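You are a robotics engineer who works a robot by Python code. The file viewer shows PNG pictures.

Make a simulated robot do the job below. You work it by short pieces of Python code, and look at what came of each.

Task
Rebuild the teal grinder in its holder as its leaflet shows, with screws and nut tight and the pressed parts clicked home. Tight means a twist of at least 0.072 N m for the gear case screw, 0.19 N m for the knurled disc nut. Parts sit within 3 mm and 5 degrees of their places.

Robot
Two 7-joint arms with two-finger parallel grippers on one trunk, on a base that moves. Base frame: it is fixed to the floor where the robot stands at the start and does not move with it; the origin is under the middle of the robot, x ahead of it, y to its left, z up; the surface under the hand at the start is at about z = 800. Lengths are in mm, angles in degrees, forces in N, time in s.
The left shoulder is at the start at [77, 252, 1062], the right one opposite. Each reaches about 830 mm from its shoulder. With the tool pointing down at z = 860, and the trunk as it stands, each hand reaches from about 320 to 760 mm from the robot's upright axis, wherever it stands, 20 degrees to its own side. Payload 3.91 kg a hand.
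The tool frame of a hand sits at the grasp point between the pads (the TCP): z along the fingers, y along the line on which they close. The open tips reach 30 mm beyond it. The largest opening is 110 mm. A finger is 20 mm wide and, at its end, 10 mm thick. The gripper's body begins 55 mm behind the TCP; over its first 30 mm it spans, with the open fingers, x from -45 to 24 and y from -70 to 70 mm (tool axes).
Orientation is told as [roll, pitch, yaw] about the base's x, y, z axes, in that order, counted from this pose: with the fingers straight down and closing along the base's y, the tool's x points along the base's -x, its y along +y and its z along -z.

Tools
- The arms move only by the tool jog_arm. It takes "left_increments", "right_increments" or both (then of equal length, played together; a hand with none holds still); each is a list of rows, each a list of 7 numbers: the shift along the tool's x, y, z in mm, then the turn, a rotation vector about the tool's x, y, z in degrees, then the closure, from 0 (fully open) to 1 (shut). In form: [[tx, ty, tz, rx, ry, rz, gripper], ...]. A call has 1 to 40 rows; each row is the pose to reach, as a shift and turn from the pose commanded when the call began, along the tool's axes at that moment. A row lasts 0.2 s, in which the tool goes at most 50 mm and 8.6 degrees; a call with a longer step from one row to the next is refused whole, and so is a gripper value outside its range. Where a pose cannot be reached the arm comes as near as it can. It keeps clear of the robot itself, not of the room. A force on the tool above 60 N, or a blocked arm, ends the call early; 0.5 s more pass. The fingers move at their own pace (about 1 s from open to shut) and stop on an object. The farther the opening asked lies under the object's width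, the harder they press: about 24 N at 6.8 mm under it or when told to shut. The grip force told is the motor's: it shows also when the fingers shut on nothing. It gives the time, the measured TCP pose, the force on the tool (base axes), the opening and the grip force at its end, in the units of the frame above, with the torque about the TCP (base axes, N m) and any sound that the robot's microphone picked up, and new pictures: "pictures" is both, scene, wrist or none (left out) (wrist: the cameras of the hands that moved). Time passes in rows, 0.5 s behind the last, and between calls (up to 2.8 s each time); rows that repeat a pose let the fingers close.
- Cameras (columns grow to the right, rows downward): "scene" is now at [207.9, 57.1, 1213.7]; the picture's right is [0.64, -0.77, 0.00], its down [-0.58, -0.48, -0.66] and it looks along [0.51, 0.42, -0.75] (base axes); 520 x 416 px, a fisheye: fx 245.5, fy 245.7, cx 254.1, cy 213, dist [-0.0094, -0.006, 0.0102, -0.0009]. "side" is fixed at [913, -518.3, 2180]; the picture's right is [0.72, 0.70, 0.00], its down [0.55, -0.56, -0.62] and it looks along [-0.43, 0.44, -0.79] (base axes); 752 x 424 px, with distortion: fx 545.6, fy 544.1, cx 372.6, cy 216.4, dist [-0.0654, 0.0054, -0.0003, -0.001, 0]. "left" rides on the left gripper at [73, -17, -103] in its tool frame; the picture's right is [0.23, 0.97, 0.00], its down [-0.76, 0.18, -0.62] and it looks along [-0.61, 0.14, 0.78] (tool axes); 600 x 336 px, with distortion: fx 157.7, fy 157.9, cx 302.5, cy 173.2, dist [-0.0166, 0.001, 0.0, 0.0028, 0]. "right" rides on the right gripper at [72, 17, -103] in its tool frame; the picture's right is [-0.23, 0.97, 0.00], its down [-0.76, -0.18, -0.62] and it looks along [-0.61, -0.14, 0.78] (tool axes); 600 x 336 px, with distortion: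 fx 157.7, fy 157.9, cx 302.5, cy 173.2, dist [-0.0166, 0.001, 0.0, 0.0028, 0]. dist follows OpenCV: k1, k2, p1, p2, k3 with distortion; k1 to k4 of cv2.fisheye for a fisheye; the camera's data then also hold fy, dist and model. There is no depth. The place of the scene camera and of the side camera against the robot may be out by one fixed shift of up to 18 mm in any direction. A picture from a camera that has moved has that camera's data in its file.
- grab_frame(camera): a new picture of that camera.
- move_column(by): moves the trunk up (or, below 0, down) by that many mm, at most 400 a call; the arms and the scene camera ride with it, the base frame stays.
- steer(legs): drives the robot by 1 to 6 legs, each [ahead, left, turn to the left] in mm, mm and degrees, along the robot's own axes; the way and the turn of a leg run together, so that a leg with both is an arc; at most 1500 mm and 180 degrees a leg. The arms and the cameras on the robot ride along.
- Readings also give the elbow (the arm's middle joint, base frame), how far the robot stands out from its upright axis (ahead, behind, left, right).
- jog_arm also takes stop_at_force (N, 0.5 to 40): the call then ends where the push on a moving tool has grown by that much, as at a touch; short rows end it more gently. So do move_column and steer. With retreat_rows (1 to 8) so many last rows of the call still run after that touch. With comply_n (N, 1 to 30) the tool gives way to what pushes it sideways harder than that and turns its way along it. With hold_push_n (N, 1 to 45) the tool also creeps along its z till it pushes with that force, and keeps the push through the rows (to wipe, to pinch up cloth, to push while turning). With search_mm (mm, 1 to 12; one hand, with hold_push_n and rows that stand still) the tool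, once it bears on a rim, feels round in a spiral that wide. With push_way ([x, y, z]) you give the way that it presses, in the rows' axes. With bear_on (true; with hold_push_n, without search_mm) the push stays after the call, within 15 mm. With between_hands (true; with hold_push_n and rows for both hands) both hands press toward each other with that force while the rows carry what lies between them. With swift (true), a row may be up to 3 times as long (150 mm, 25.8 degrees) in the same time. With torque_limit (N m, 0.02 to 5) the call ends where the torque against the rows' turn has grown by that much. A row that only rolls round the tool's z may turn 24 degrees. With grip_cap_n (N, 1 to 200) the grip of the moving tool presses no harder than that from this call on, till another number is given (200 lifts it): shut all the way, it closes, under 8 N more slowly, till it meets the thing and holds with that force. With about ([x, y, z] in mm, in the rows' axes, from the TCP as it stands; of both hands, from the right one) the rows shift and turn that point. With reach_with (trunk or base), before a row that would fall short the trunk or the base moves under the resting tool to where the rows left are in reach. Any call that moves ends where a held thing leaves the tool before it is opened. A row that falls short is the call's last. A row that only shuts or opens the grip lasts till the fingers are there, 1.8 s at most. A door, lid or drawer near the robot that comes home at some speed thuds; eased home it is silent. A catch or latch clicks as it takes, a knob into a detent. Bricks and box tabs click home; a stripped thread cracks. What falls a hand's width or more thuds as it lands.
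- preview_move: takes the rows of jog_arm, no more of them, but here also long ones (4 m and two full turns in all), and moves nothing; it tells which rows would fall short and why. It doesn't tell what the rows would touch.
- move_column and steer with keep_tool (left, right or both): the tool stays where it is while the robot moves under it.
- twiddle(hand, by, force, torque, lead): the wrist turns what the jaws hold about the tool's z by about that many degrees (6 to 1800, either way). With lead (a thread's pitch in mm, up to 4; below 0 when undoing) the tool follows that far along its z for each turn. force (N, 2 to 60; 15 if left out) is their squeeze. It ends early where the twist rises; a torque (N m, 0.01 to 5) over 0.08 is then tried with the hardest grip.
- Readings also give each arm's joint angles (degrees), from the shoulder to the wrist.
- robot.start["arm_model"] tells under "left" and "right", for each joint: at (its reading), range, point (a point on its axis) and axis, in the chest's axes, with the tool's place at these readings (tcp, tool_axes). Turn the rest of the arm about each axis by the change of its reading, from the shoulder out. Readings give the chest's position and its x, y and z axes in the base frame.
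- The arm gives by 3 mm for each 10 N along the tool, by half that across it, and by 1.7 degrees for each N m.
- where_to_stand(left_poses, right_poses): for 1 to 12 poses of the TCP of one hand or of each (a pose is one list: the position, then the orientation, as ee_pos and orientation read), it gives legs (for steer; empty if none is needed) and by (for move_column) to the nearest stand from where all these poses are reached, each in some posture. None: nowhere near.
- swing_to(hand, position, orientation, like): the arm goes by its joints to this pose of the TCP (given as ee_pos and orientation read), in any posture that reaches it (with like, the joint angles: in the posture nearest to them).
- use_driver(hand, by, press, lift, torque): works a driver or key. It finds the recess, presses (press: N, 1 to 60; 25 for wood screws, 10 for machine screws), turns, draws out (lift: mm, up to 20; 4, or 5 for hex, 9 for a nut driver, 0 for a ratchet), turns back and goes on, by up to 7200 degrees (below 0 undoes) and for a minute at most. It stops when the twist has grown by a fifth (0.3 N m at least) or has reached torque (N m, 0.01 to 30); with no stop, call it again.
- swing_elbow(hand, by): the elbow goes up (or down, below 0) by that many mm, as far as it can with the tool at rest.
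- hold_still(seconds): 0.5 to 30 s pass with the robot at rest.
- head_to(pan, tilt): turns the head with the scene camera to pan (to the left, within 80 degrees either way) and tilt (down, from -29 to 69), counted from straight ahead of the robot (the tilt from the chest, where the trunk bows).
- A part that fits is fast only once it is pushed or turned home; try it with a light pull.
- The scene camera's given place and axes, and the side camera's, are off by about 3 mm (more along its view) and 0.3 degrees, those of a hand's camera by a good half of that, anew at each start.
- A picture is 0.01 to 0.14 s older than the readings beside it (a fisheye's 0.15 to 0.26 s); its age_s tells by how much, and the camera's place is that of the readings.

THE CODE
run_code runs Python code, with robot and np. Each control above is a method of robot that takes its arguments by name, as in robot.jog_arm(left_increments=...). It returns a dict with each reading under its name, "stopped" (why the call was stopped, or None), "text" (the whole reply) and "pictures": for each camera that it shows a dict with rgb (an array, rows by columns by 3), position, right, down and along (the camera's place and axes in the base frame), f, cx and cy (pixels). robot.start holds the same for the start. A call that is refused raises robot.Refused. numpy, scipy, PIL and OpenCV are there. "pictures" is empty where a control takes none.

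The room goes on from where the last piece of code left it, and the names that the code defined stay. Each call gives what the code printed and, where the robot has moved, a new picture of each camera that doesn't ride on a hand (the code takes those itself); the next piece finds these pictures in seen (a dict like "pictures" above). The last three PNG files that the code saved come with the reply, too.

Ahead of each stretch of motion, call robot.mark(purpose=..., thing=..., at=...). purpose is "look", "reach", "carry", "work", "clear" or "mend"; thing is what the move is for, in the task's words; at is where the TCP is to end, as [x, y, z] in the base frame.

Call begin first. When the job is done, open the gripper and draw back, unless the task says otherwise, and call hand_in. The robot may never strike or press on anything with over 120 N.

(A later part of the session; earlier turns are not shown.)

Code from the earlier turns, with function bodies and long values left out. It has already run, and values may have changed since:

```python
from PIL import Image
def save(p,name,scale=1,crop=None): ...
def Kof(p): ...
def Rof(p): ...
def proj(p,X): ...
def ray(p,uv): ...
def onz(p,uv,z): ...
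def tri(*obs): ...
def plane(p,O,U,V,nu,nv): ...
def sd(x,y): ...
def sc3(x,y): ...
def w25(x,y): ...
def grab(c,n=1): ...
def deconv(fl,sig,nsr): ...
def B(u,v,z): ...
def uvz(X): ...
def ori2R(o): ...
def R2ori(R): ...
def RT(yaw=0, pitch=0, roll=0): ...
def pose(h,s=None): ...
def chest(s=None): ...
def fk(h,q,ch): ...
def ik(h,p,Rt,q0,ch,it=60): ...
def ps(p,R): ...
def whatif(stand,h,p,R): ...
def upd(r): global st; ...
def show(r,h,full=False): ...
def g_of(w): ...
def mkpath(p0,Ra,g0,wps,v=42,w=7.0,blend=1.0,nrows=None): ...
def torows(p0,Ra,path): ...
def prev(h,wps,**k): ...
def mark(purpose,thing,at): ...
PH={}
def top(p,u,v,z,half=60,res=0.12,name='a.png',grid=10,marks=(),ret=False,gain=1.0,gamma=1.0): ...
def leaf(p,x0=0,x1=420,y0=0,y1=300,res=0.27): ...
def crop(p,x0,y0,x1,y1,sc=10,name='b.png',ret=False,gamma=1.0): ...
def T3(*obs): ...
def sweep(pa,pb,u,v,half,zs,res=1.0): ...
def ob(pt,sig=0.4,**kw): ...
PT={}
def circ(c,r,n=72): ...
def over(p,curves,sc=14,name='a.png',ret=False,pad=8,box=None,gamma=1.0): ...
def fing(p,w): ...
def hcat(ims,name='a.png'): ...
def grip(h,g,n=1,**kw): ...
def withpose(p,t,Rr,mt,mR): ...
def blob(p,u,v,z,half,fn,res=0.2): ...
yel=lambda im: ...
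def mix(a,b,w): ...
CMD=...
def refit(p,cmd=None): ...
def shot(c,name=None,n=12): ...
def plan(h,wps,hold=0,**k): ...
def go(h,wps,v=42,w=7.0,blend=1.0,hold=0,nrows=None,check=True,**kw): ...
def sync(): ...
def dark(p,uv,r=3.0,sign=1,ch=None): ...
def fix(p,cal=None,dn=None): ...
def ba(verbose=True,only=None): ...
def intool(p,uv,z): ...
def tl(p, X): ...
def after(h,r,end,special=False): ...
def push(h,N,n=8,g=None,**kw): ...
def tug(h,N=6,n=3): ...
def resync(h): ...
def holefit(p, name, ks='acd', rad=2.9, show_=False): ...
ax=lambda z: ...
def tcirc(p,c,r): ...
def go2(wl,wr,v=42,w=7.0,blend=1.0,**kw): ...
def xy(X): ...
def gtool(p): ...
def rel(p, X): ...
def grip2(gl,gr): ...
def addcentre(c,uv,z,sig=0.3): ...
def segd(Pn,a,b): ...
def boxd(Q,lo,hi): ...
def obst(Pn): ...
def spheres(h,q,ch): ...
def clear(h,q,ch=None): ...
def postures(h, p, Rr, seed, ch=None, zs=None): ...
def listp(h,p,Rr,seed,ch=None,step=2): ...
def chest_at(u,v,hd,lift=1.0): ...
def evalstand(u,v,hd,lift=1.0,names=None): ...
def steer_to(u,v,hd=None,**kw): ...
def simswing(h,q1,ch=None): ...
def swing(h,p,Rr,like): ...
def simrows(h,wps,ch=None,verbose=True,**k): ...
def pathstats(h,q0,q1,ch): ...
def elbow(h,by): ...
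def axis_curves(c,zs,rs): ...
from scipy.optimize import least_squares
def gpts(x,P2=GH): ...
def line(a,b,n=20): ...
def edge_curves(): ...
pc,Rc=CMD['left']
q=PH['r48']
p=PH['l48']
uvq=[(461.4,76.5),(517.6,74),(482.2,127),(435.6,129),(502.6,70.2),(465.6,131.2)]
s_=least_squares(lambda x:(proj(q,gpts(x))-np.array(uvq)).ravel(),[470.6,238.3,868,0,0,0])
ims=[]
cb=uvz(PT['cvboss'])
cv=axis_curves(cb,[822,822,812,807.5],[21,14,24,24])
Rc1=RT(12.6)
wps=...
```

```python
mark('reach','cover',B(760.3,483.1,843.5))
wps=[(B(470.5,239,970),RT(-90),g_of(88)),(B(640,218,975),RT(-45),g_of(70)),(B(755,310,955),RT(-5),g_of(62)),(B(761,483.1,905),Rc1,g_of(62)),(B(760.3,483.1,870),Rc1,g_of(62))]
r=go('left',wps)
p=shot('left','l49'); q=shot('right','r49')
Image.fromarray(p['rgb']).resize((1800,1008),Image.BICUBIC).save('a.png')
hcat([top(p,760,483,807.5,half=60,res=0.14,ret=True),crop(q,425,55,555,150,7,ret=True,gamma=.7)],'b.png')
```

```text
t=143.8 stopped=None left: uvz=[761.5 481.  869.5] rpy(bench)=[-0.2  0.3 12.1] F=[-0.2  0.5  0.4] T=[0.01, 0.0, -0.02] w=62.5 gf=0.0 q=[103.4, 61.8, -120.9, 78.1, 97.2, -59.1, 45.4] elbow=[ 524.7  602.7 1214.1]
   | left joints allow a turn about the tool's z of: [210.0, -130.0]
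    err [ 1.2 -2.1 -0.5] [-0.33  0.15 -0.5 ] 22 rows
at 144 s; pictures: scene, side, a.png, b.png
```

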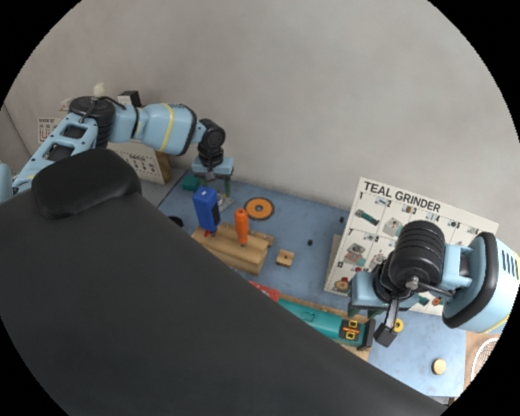

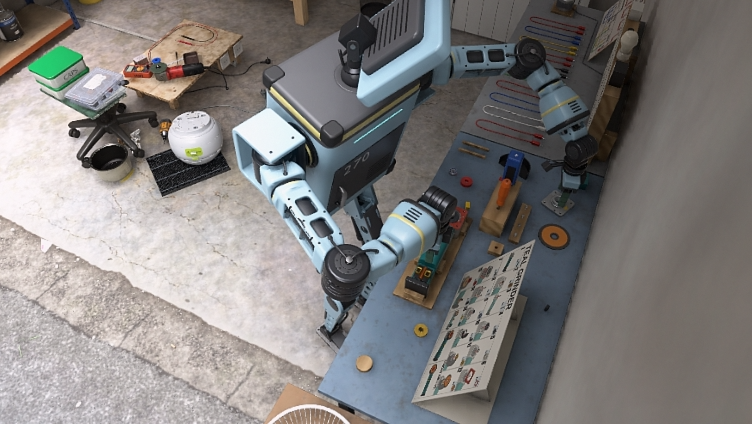

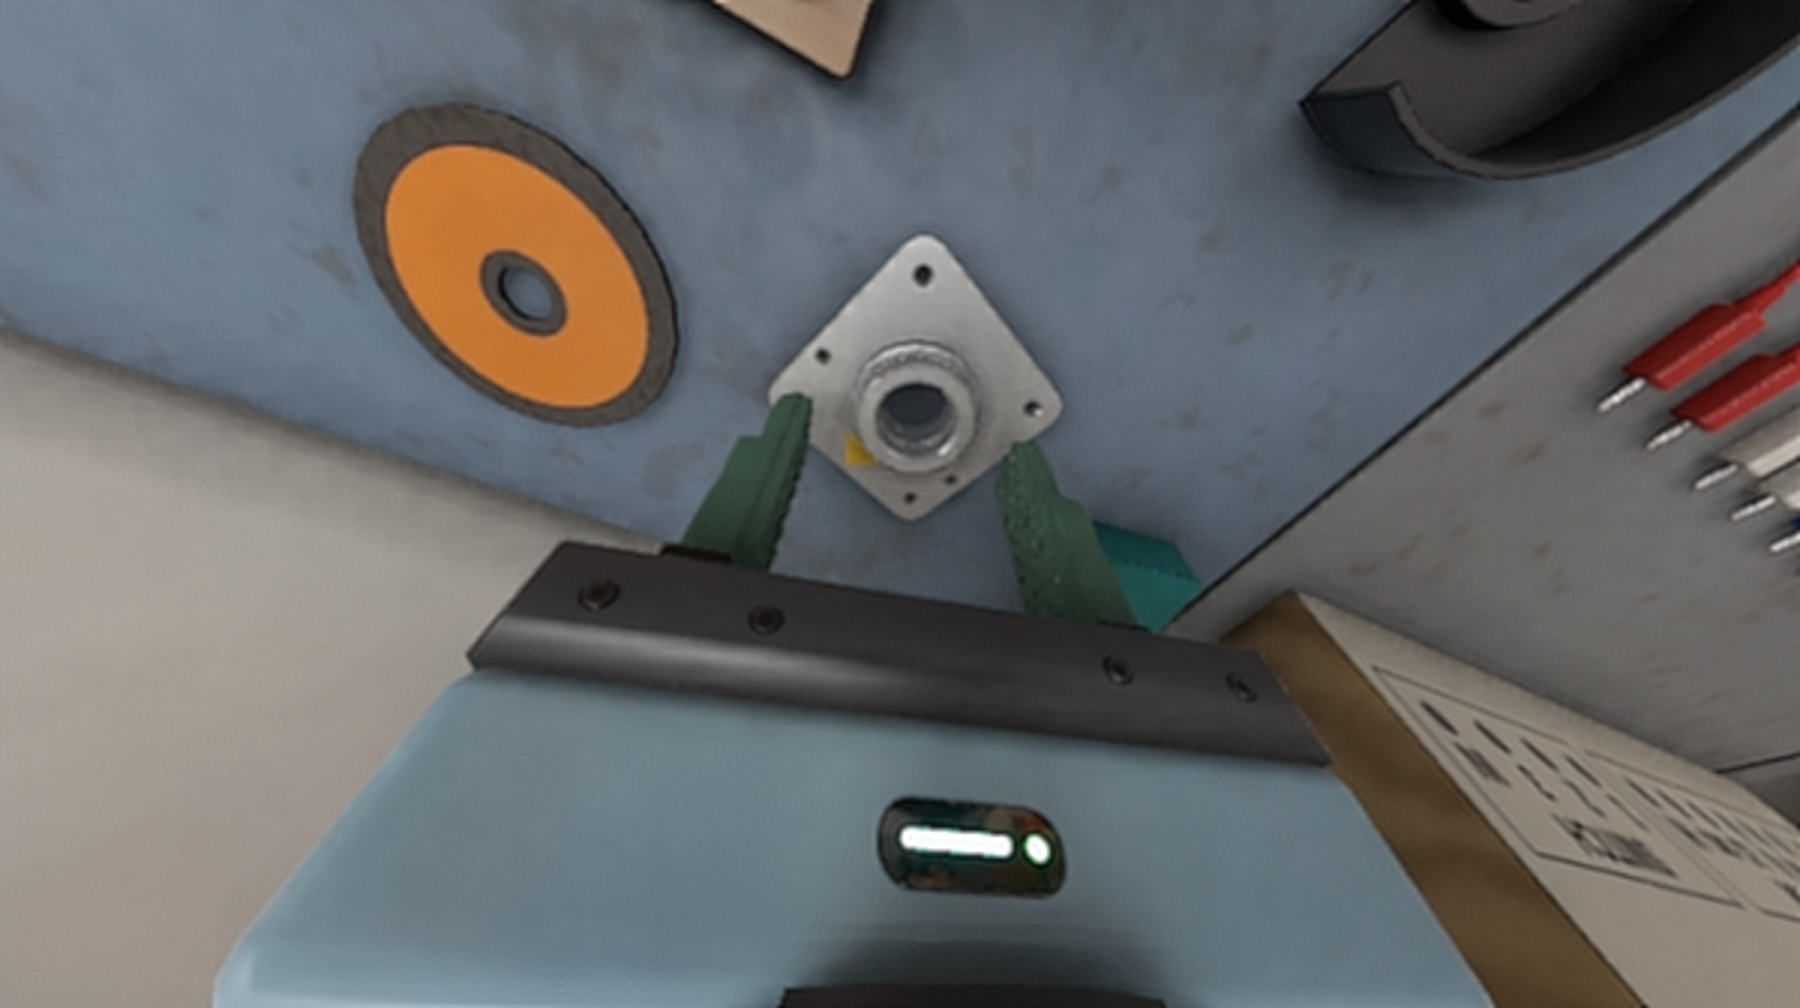

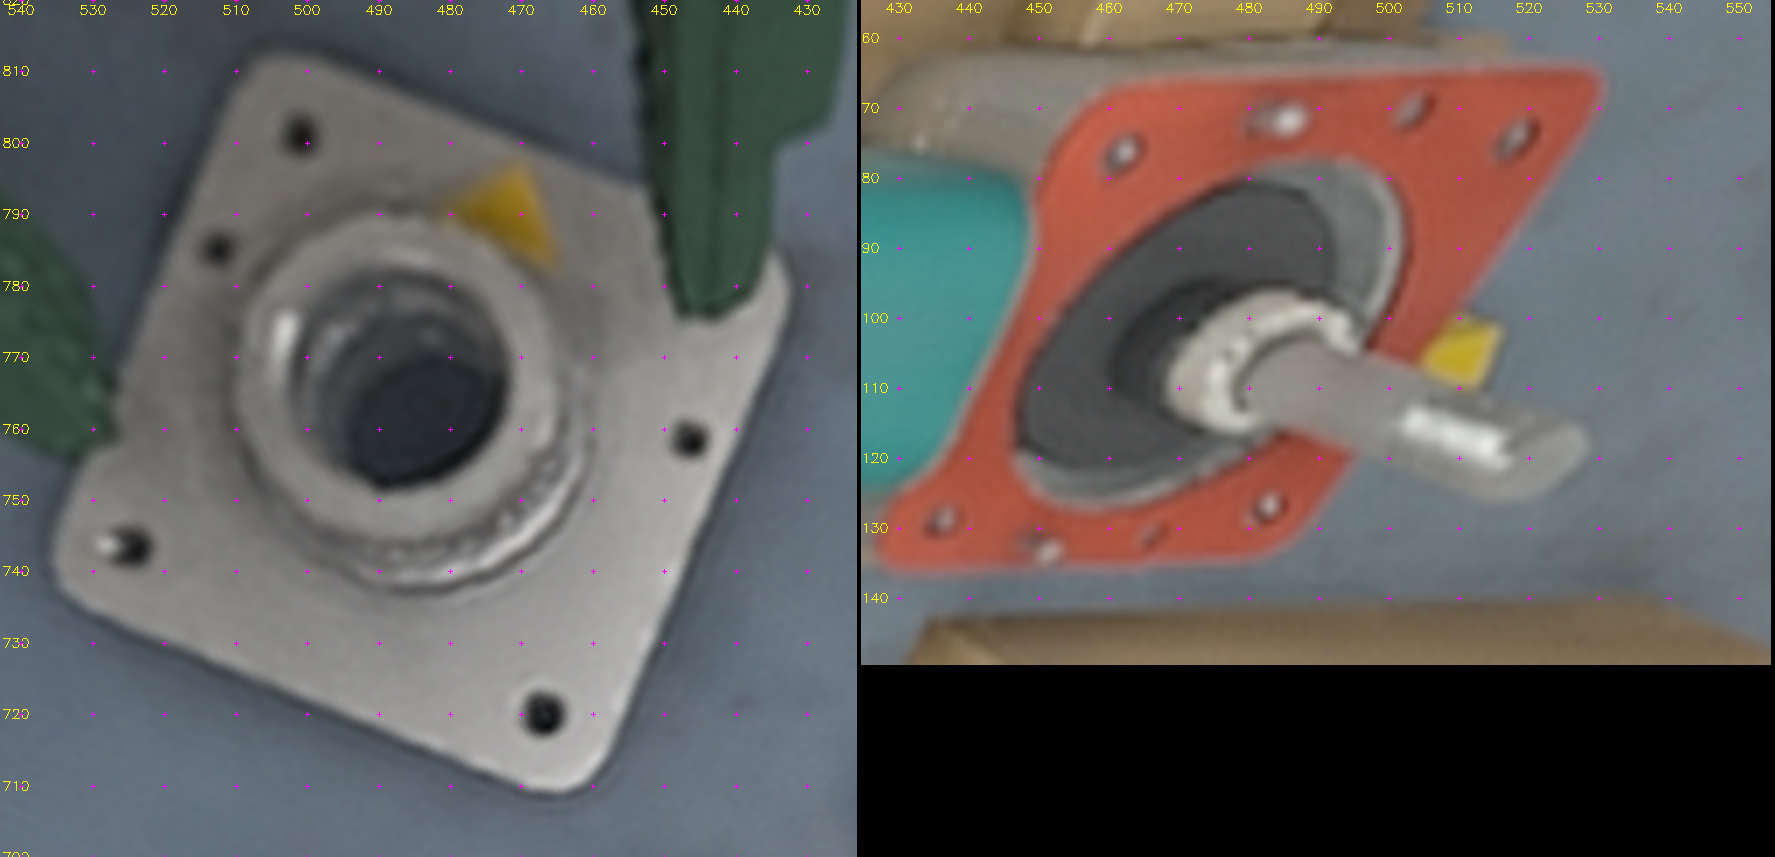

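```python
print(uvz(p['tool'][0]))
r=go('left',[(B(760.4,483.7,843.5),Rc1,g_of(54))],v=20)
r=grip('left',1.0)
p=shot('left','l50')
hcat([crop(p,235,85,375,205,8,ret=True)],'b.png')
```

```text
[761.2 481.7 869.5]
t=144.7 stopped=None left: uvz=[761.7 483.5 842.6] rpy(bench)=[ 0.3  0.3 12.6] F=[-0.8  0.9  0.1] T=[0.02, 0.03, -0.02] w=54.1 gf=0.0 q=[99.4, 59.8, -120.6, 75.0, 97.5, -56.5, 45.1] elbow=[ 531.3  597.4 1200.4]
   | left joints allow a turn about the tool's z of: [210.0, -130.0]
    err [ 1.3 -0.2 -0.9] [ 0.1   0.41 -0.  ] 3 rows
t=145.9 stopped=None left: uvz=[761.8 483.4 842.6] rpy(bench)=[ 0.3  0.5 12.5] F=[-0.5  0.9 -0.2] T=[0.0, 0.0, -0.05] w=46.8 gf=23.9 q=[99.4, 59.8, -120.5, 75.0, 97.5, -56.5, 45.0] elbow=[ 531.3  597.4 1200.4]
   | left joints allow a turn about the tool's z of: [210.0, -130.0]
at 146 s; pictures: scene, side, b.png
```

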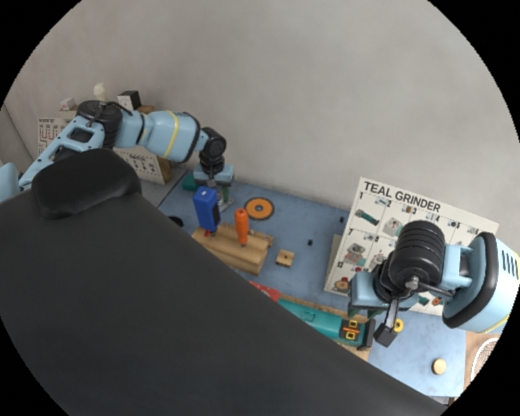

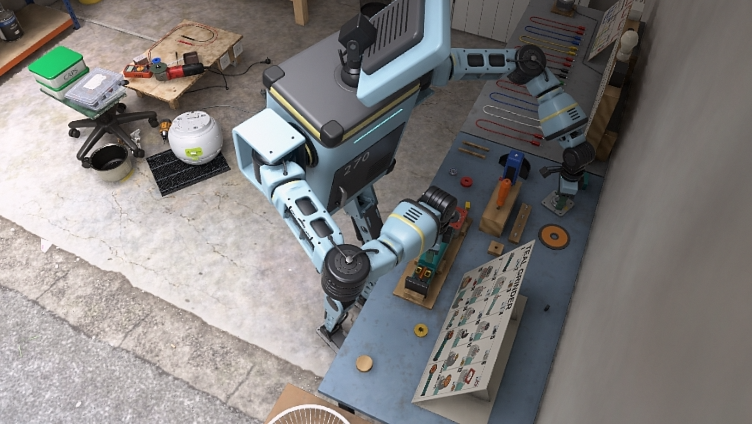

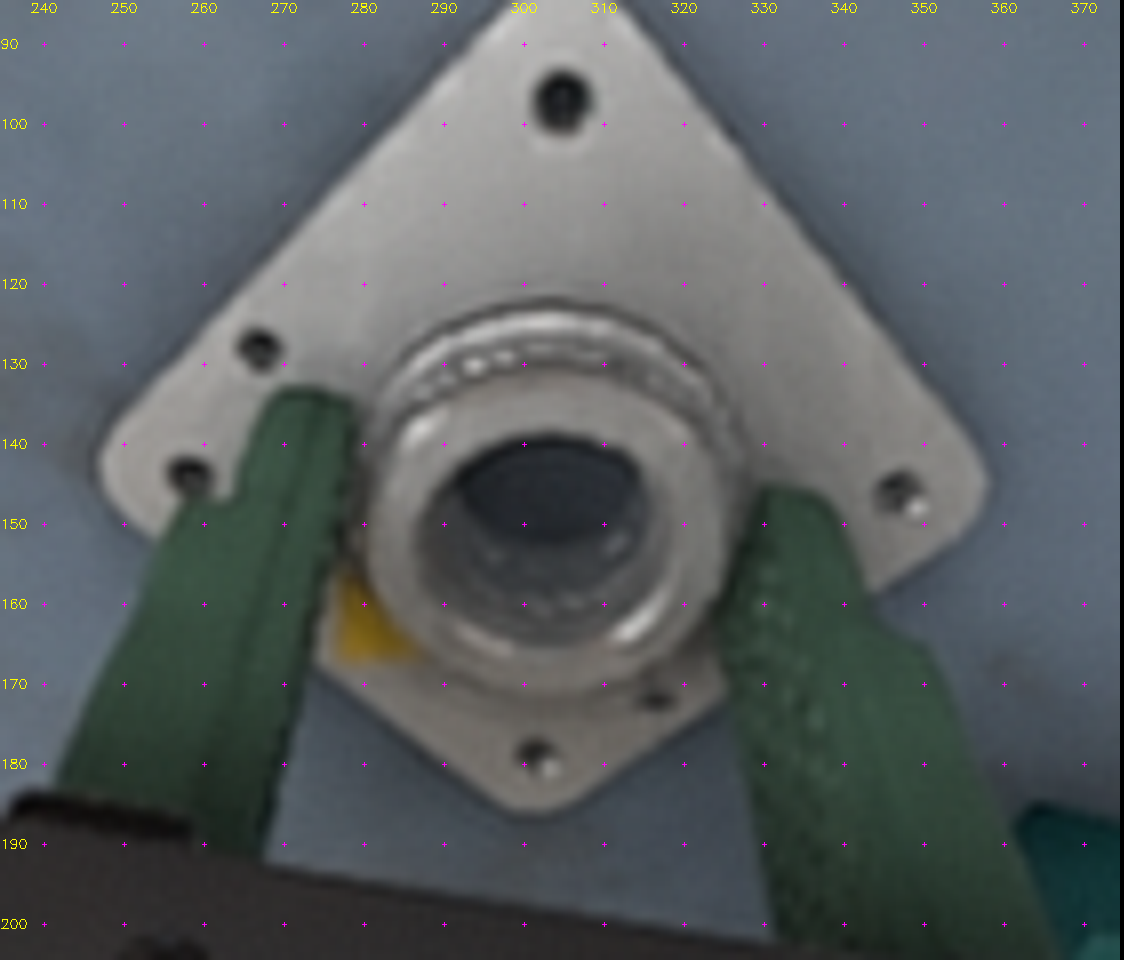

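```python
p=PH['l50']
CH=np.array([[-31,-31],[-31,31],[31,31],[31,-31],[-35.8,-12],[35.8,-12]],float)  # cover holes as it will lie
uvs=[dark(p,(258.2,144),3.2),dark(p,(304.8,97.2),4),(347.5,146.6),(302,179.5),dark(p,(266.8,128),3),dark(p,(316.5,171.8),2.5)]
print(uvs)
def fitcover(p,uvs,x0,idx=None):
    idx=list(range(len(uvs))) if idx is None else idx
    s_=least_squares(lambda x:(proj(p,gpts(x,CH[idx]))-np.array(uvs)).ravel(),x0); return s_.x,s_.fun.round(1)
x,f=fitcover(p,uvs,[760,483,807,0,0,67.6]); print(x.round(2),f, uvz(p['tool'][0]))
cv=[circ(B(x[0],x[1],x[2]+h),r) for h,r in((15,21),(15,14.5),(5,24),(0,24),(7,24))]
over(p,cv,14,box=(270,112,335,182),gamma=.8)
```

```text
[array([258.6 , 144.97]), array([304.79,  97.18]), (347.5, 146.6), (302, 179.5), array([267.11, 128.17]), array([316.33, 171.25])]
[ 7.6062e+02  4.8322e+02  8.0870e+02 -6.2000e-01  6.7000e-01  6.8850e+01] [-0.2 -0.4  0.2  0.3 -0.3 -0.5 -0.2 -0.6 -0.3  0.2  0.7  1. ] [761.5 482.9 842.3]
at 146 s; pictures: a.png
```

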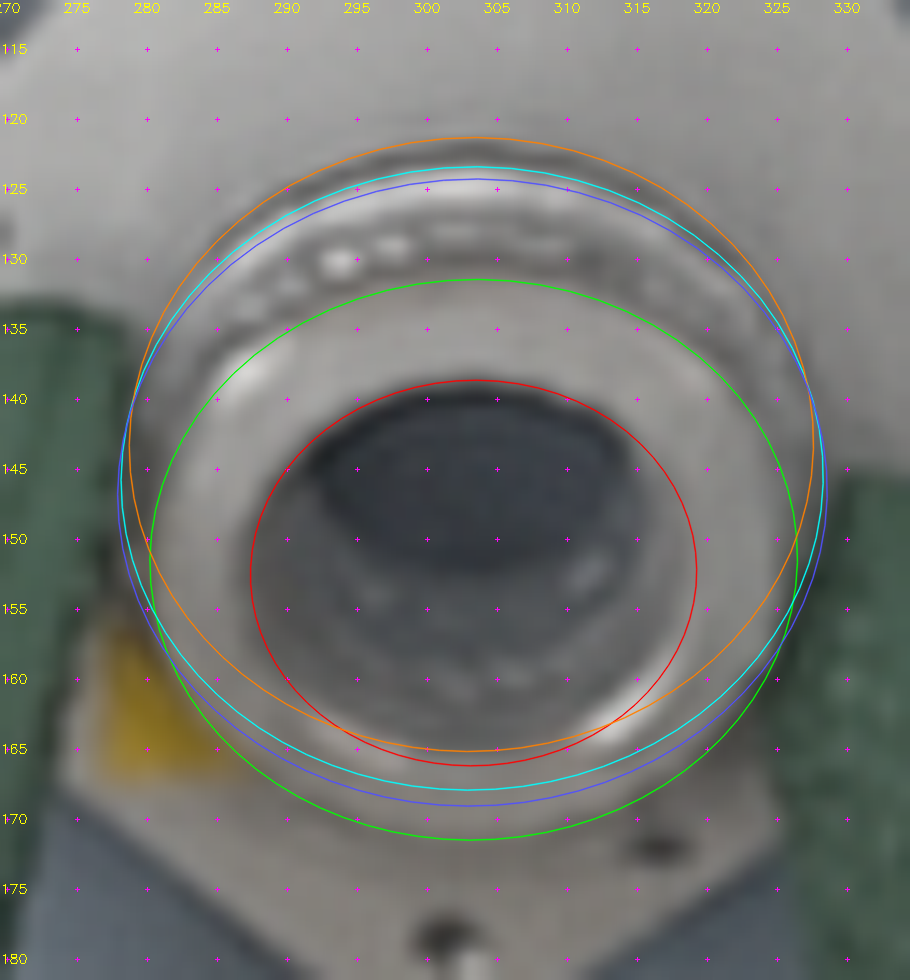

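```python
mark('mend','cover',B(760.4,483.7,846))
r=go('left',[(B(760.0,483.7,843.5),Rc1,g_of(51)),(B(759.8,483.7,846.0),Rc1,g_of(51))],v=4,blend=0)
r=grip('left',1.0)
p=shot('left','l51')
hcat([crop(p,235,85,375,205,8,ret=True)],'b.png')
```

```text
t=147.1 stopped=None left: uvz=[760.  483.7 844.4] rpy(bench)=[ 0.1 -0.1 12.5] F=[-0.2  0.5  0.2] T=[0.01, 0.03, -0.02] w=51.0 gf=0.1 q=[99.8, 60.4, -120.5, 76.0, 96.8, -56.2, 45.6] elbow=[ 527.8  599.2 1201.6]
   | left joints allow a turn about the tool's z of: [210.0, -130.0]
    err [ 0.2  0.  -1.6] [ 0.14 -0.03 -0.1 ] 5 rows
t=147.7 stopped=None left: uvz=[760.2 483.7 844.3] rpy(bench)=[ 0.1  0.  12.5] F=[-0.5  0.8  0.2] T=[0.06, 0.03, 0.04] w=40.9 gf=24.2 q=[99.8, 60.4, -120.5, 76.0, 96.8, -56.2, 45.6] elbow=[ 527.8  599.2 1201.6]
   | left joints allow a turn about the tool's z of: [210.0, -130.0]
at 148 s; pictures: scene, side, b.png
```

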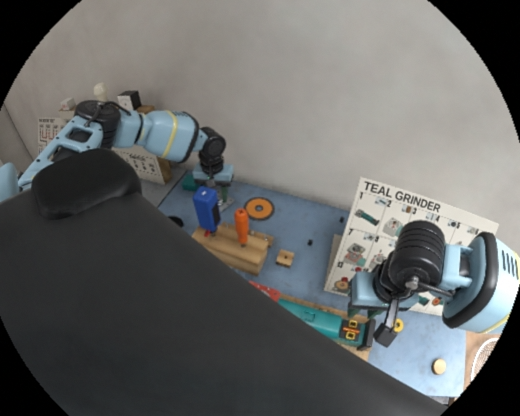

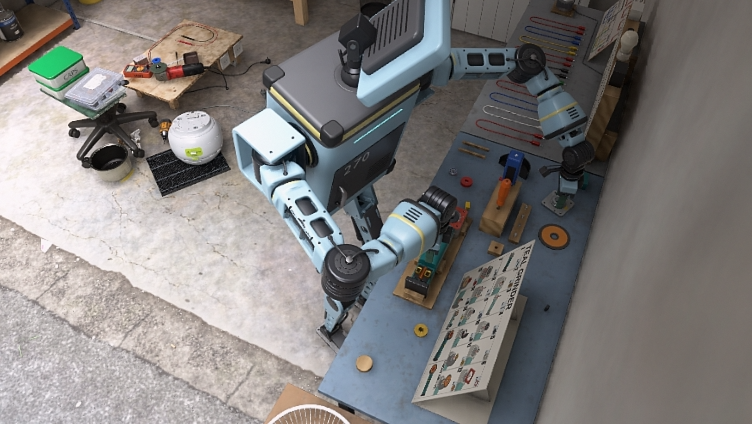

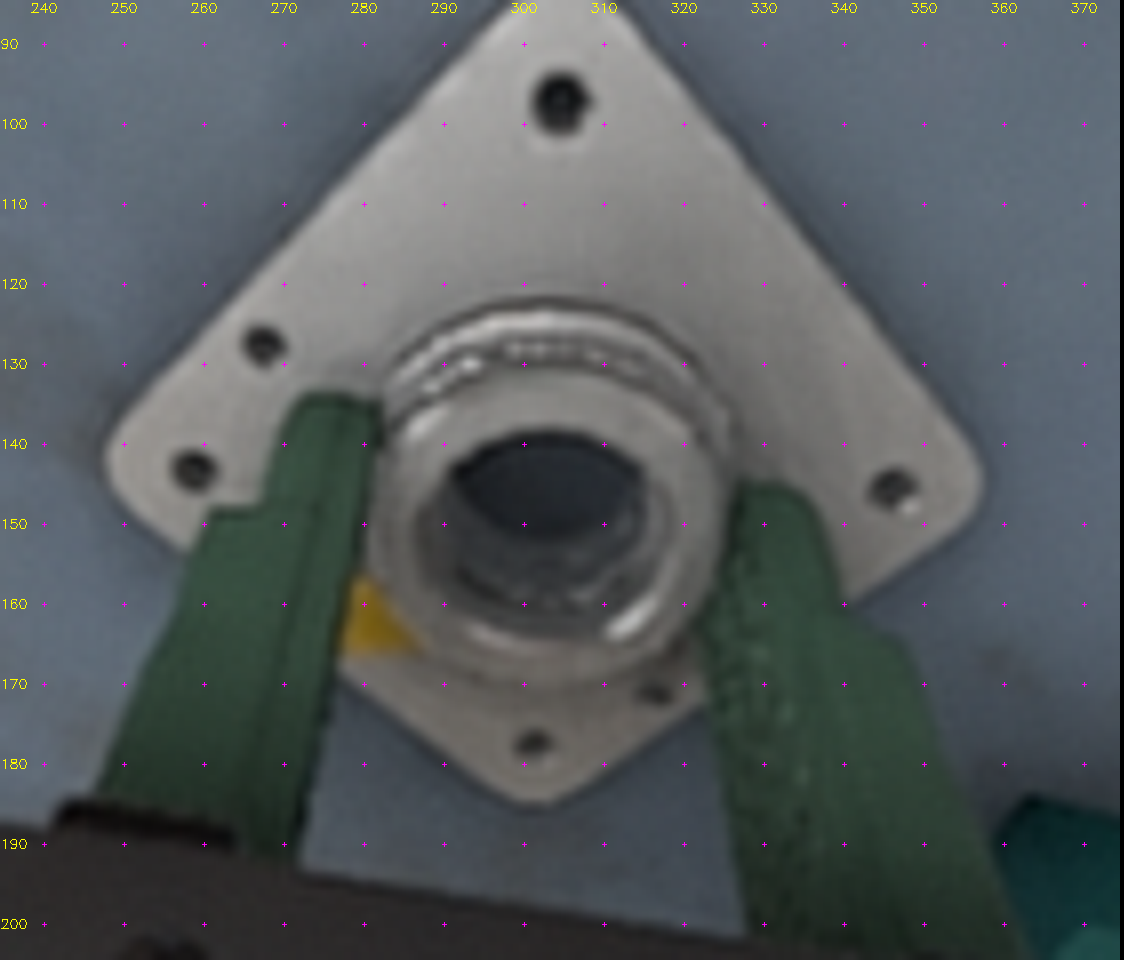

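```python
p=PH['l51']
uvs=[(258.7,143.2),(304.5,97.3),(346.4,146.0),(301.4,177.9),(267.4,127.7),(316.4,171.1)]
x,f=fitcover(p,uvs,[760,483,807,0,0,67.6]); print(x.round(2),f, uvz(p['tool'][0]))
s_=least_squares(lambda y:(proj(p,gpts(np.r_[y[:3],0,0,y[3]],CH))-np.array(uvs)).ravel(),[760,483,807,67.6]); y=s_.x; print(y.round(2),s_.fun.round(1))
tp,tR=p['tool']; ocv=tR.T@(B(*y[:3])-tp); yawt=R2ori(tR)[2]-19; print('in tool',ocv.round(2),'tool yaw',yawt)
Rpc=RT(yawt-y[3]); print('place yaw',yawt-y[3])
T0=B(470.6,239.0,0)-xy(Rpc@ocv); print(uvz(T0))
wps=[(B(760.5,483,905),Rc1,1.0),(B(757,320,960),RT(-5),1.0),(B(645,215,985),RT(-30),1.0),(T0+[0,0,985],Rpc,1.0),(T0+[0,0,922],Rpc,1.0)]
q_,w_=simrows('left',wps,v=38); print(prev('left',wps,v=38))
```

```text
[7.5992e+02 4.8386e+02 8.0818e+02 2.9000e-01 4.5000e-01 6.8740e+01] [ 0.1  0.1  0.1  0.2 -0.1 -0.2  0.  -0.2 -0.3 -0.2  0.1  0.3] [759.9 483.7 844.3]
[760.01 483.9  807.94  68.72] [ 0.2  0.1  0.1  0.1 -0.2 -0.2  0.  -0.1 -0.2 -0.3  0.1  0.4]
in tool [-0.07  0.14 36.33] tool yaw 12.49564114159681
place yaw -56.22141604496635
[470.4 239.    0. ]
[760. 484. 855.] [ 101.   61. -120.   77.   97.  -57.   46.] 0 elbow z 1207 [(42, 'blue', 'cam'), (56, 'wall', 'wrist')]
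[760. 483. 882.] [ 105.   63. -120.   80.   96.  -61.   47.] 0 elbow z 1219 [(42, 'blue', 'cam'), (56, 'wall', 'wrist')]
[760. 468. 908.] [ 108.   63. -120.   83.   95.  -64.   48.] 0 elbow z 1229 [(39, 'blue', 'cam'), (56, 'wall', 'wrist')]
[760. 435. 921.] [ 109.   61. -119.   85.   95.  -66.   49.] 0 elbow z 1235 [(36, 'blue', 'cam'), (57, 'wall', 'wrist')]
[759. 400. 933.] [ 110.   58. -118.   86.   95.  -67.   50.] 0 elbow z 1240 [(38, 'blue', 'cam'), (57, 'wall', 'wrist')]
[758. 364. 945.] [ 111.   54. -117.   87.   96.  -68.   50.] 0 elbow z 1245 [(51, 'blue', 'cam'), (58, 'wall', 'wrist')]
[755. 330. 956.] [ 112.   50. -117.   88.   96.  -70.   50.] 0 elbow z 1250 [(61, 'wall', 'wrist'), (72, 'blue', 'cam')]
[737. 302. 964.] [ 113.   48. -116.   91.   96.  -70.   50.] 0 elbow z 1255 [(74, 'orange', 'cam'), (79, 'wall', 'wrist')]
[711. 277. 970.] [ 114.   47. -116.   97.   94.  -71.   51.] 0 elbow z 1260 [(75, 'orange', 'cam'), (95, 'blue', 'cam')]
[685. 252. 976.] [ 115.   45. -116.  102.   94.  -71.   52.] 0 elbow z 1265 [(74, 'leaflet', 'body'), (84, 'orange', 'cam')]
[658. 228. 982.] [ 115.   43. -115.  106.   93.  -71.   52.] 0 elbow z 1270 [(66, 'leaflet', 'body'), (82, 'orange', 'body')]
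[626. 218. 985.] [ 116.   43. -115.  112.   92.  -71.   53.] 0 elbow z 1273 [(74, 'orange', 'body'), (84, 'leaflet', 'body')]
[590. 222. 985.] [ 117.   44. -116.  119.   90.  -71.   54.] 0 elbow z 1275 [(62, 'orange', 'body'), (102, 'blue', 'body')]
[554. 228. 985.] [ 117.   45. -116.  127.   87.  -71.   56.] 0 elbow z 1277 [(60, 'orange', 'body'), (100, 'blue', 'body')]
[517. 232. 985.] [ 117.   45. -117.  134.   85.  -71.   57.] 0 elbow z 1277 [(68, 'orange', 'body'), (100, 'blue', 'body')]
[484. 237. 982.] [ 117.   44. -117.  139.   82.  -71.   60.] 0 elbow z 1276 [(82, 'orange', 'body'), (106, 'blue', 'body')]
[471. 239. 958.] [ 114.   42. -120.  140.   76.  -70.   61.] 0 elbow z 1261 [(77, 'orange', 'body'), (108, 'blue', 'body')]
[470. 239. 931.] [ 110.   41. -122.  139.   71.  -68.   62.] 0 elbow z 1244 [(69, 'orange', 'body'), (96, 'blue', 'fore')]
[470. 239. 922.] [ 109.   41. -123.  138.   69.  -68.   63.] 0 elbow z 1238 [(67, 'orange', 'body'), (89, 'blue', 'fore')]
every row is in reach
at 148 s; pictures: scene, side
```

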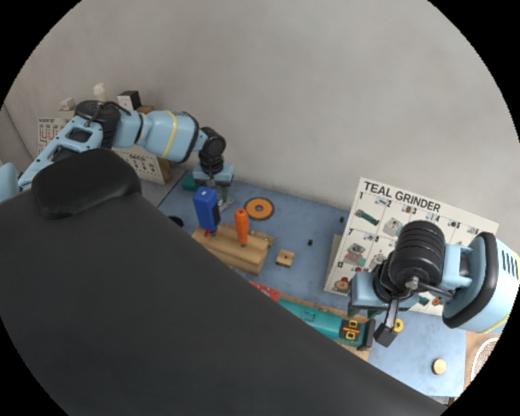

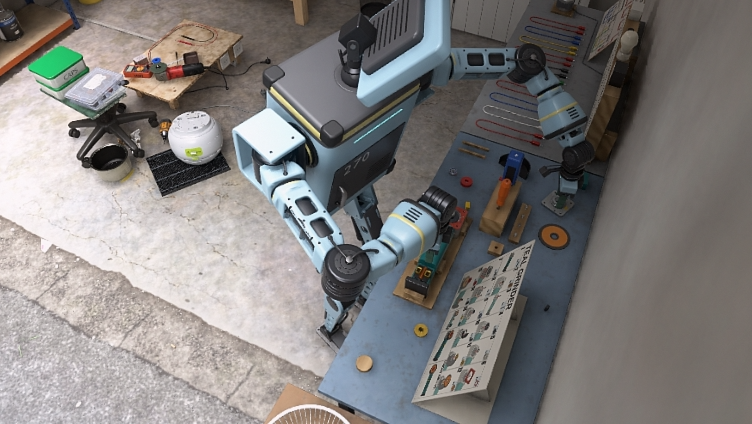

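```python
mark('carry','cover',T0+[0,0,908])
wps=[(B(760.5,483,905),Rc1,1.0),(B(757,320,960),RT(-5),1.0),(B(645,215,985),RT(-30),1.0),(T0+[0,0,988],Rpc,1.0),(T0+[0,0,970],Rpc,1.0)]
r=go('left',wps,v=38)
p=shot('left','l52'); q=shot('right','r52')
hcat([crop(p,235,60,375,205,7,ret=True),crop(q,425,45,600,190,6,ret=True,gamma=.7)],'b.png')
```

```text
t=151.8 stopped=None left: uvz=[469.  238.4 969.4] rpy(bench)=[ -0.2  -0.2 -56. ] F=[ 0.4 -0.8 -1.1] T=[0.04, 0.02, 0.03] w=40.9 gf=23.9 q=[116.1, 42.5, -119.8, 141.1, 78.5, -69.4, 61.3] elbow=[ 575.6  505.6 1274.1]
   | left joints allow a turn about the tool's z of: [240.0, -110.0]
    err [-1.5 -0.6 -0.6] [-0.28 -0.04  0.22] 18 rows
at 152 s; pictures: scene, side, b.png
```

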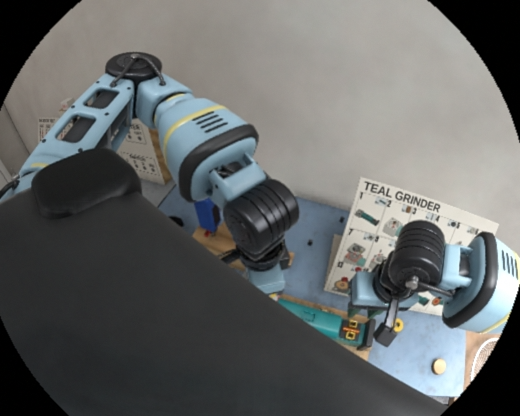

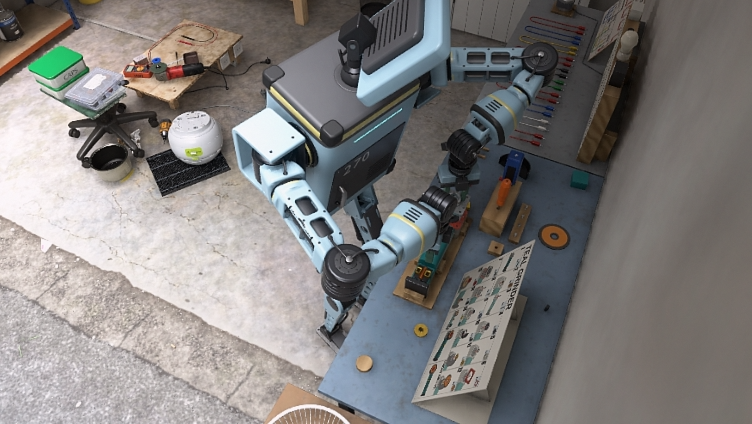

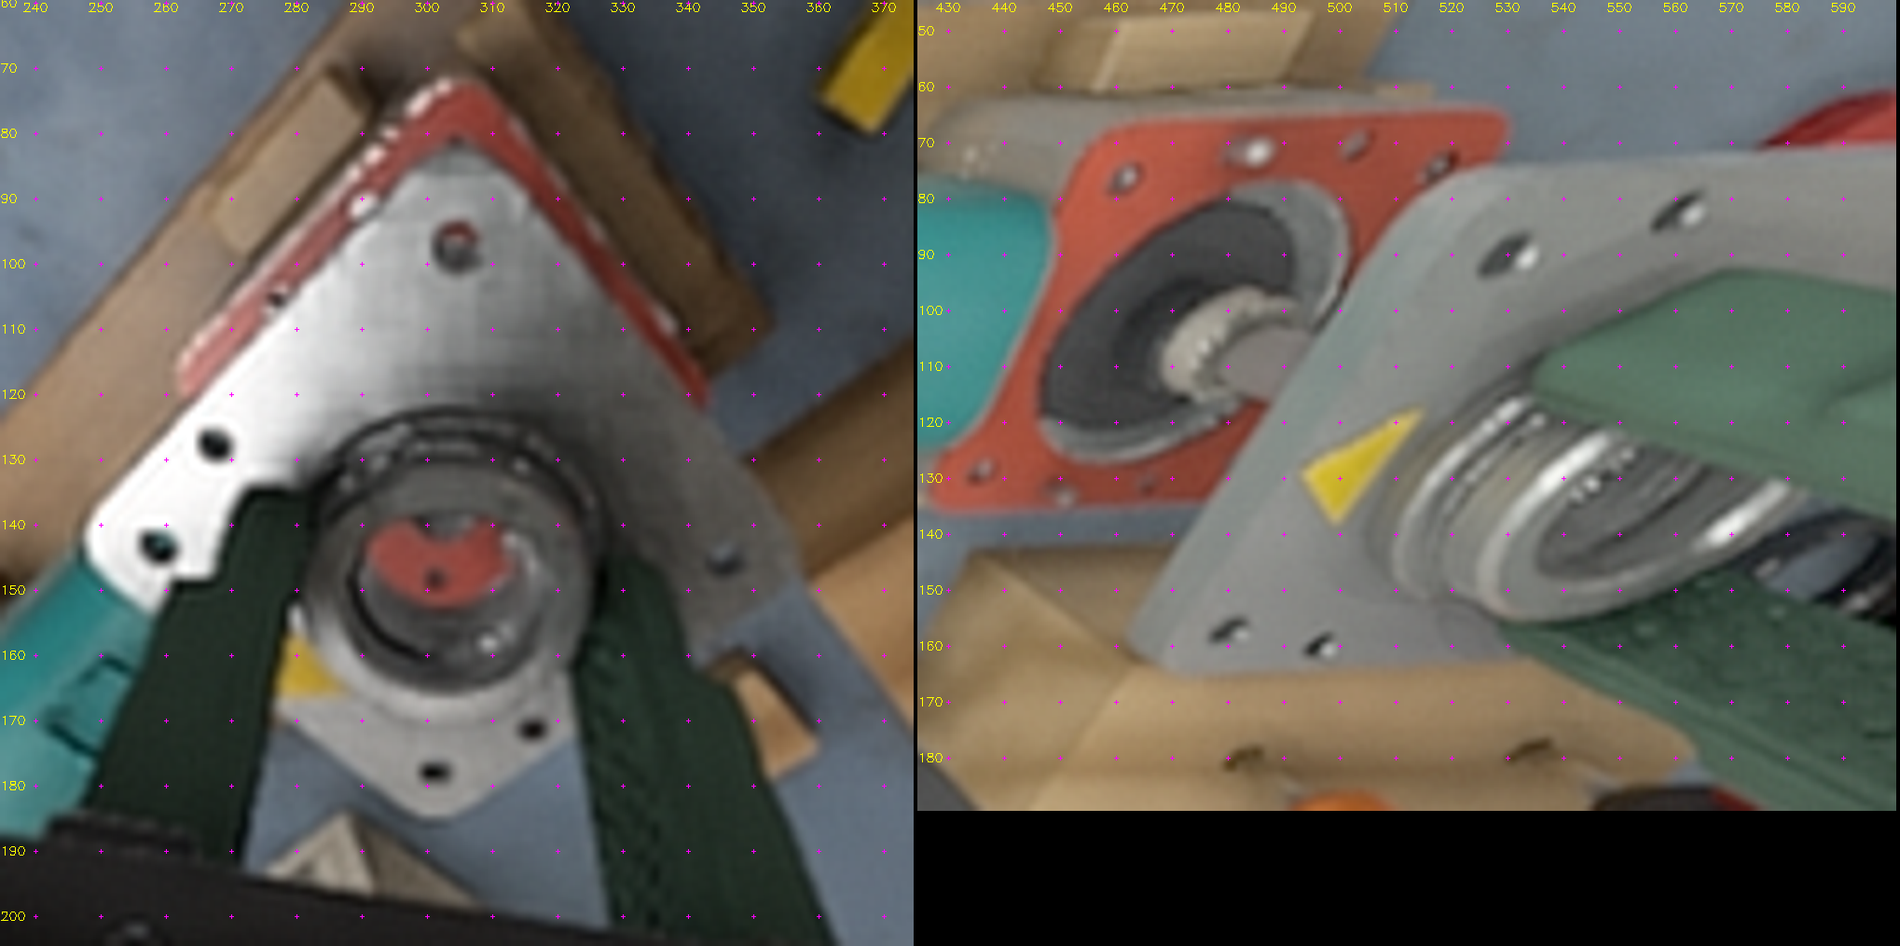

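```python
r=go('left',[(T0+B(0.4,0,924),Rpc,1.0)],v=14)
p=shot('left','l53'); q=shot('right','r53')
hcat([crop(p,235,70,375,205,7,ret=True),crop(q,425,55,565,165,7,ret=True,gamma=.7)],'b.png')
```

```text
t=153.3 stopped=None left: uvz=[471.7 238.7 924.5] rpy(bench)=[  0.    0.  -56.5] F=[ 0.3 -0.  -1.3] T=[0.01, -0.01, 0.0] w=40.9 gf=23.7 q=[109.4, 41.0, -123.1, 137.9, 69.9, -67.4, 62.2] elbow=[ 581.8  499.8 1242. ]
   | left joints allow a turn about the tool's z of: [240.0, -120.0]
    err [ 0.9 -0.3  0.5] [-0.    0.   -0.28] 6 rows
at 153 s; pictures: scene, side, b.png
```

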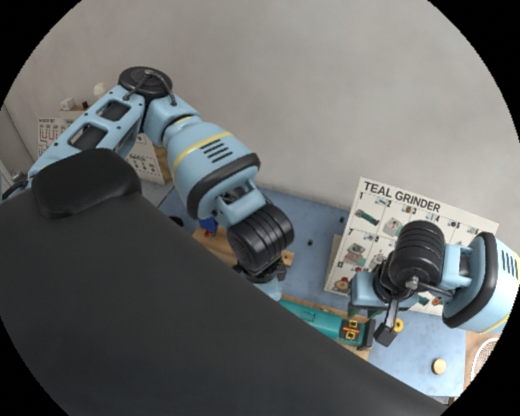

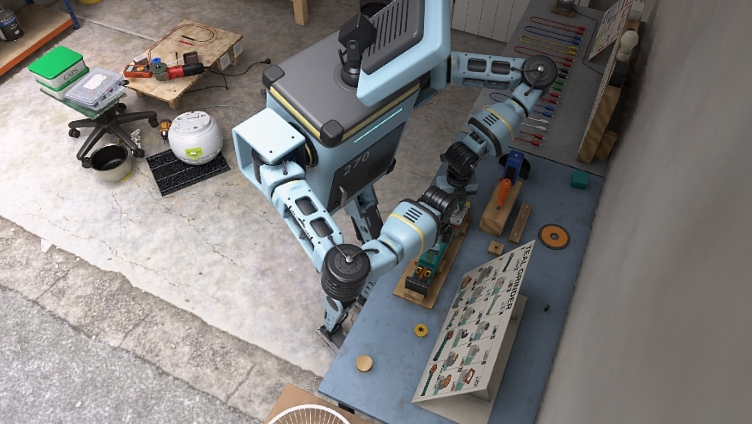

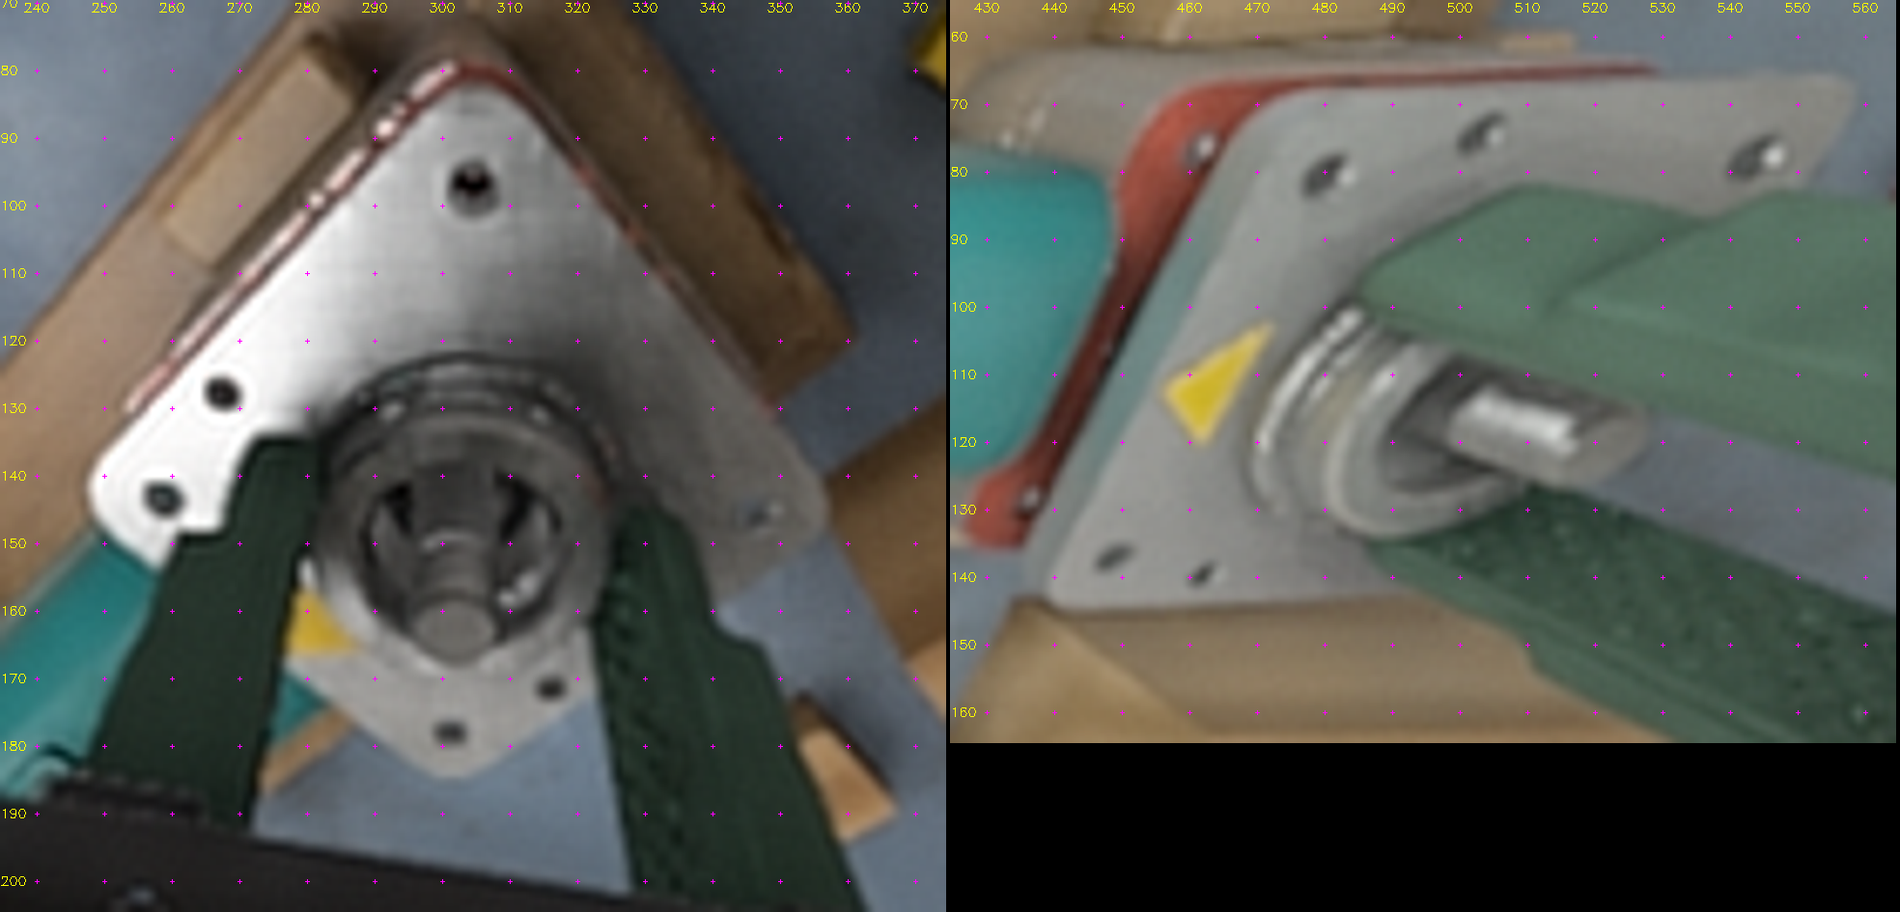

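```python
p=PH['l53'];q=PH['r53']
uvq=[(480.7,80.2),(544.0,77.7),(449.3,136.8),(503.6,74.6),(462.6,139.3)]; idx=[0,1,3,4,5]
x,f=fitcover(q,uvq,[470,238,888,0,0,0],idx); print('6dof',x.round(2),f)
for zz in (887.2,888.2,889.2):
    s_=least_squares(lambda y:(proj(q,gpts(np.r_[y[:2],zz,0,0,y[2]],CH[idx]))-np.array(uvq)).ravel(),[470,238,0]); print(zz,s_.x.round(2),np.abs(s_.fun).max().round(2))
print('left: cover centre',uvz(tl(p,ocv)[0]),'spindle top',uvz(onz(p,(301.8,162.4),918.7)), 'right: spindle top',uvz(onz(q,(521.3,119.5),918.7)))
# case by right camera, same camera pose
q0=PH['r40']; uv0=[(459.3,76.3),(515.5,73.8),(481.0,126.4),(434.7,128.5)]
s_=least_squares(lambda y:(proj(q,gpts(np.r_[y[:2],862,0,0,y[2]],CH[:4]))-np.array(uv0)).ravel(),[470,238,0]); print('case',s_.x.round(2),s_.fun.round(1))
print('dowels',[uvz(onz(q,a,870.3)) for a in((485.4,71.9),(451.0,133.7))])
hcat([over(p,[circ(B(470.6,238.3,918.7),5),tcirc(p,ocv-[0,0,15],14.5),circ(tl(p,ocv)[0]*[1,1,0]+[0,0,918.7],5)],22,box=(282,135,322,175),ret=True,gamma=.7),over(q,[circ(B(470.6,238.3,918.7),5),circ(B(x[0],x[1],x[2]+15),14.5),circ(B(x[0],x[1],x[2]+15),21)],16,box=(475,95,535,140),ret=True)])
```

```text
6dof [ 4.7126e+02  2.4252e+02  8.8564e+02  4.4000e-01  6.4000e-01 -1.6000e-01] [ 0.1  0.3  0.   0.1 -0.  -0.2 -0.1 -0.4  0.   0.2]
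887.2 [ 4.7087e+02  2.4091e+02 -3.9000e-01] 0.66
888.2 [ 4.7063e+02  2.3985e+02 -3.8000e-01] 0.89
889.2 [ 4.7039e+02  2.3879e+02 -3.8000e-01] 1.13
left: cover centre [471.3 238.4 887.8] spindle top [470.9 237.6 918.7] right: spindle top [469.5 239.7 918.7]
case [ 4.7032e+02  2.3850e+02 -1.5000e-01] [ 0.  -0.   0.1 -0.2  0.   0.2 -0.2  0.1]
dowels [array([435. , 226.4, 870.3]), array([505.8, 225.8, 870.3])]
at 153 s; pictures: a.png
```

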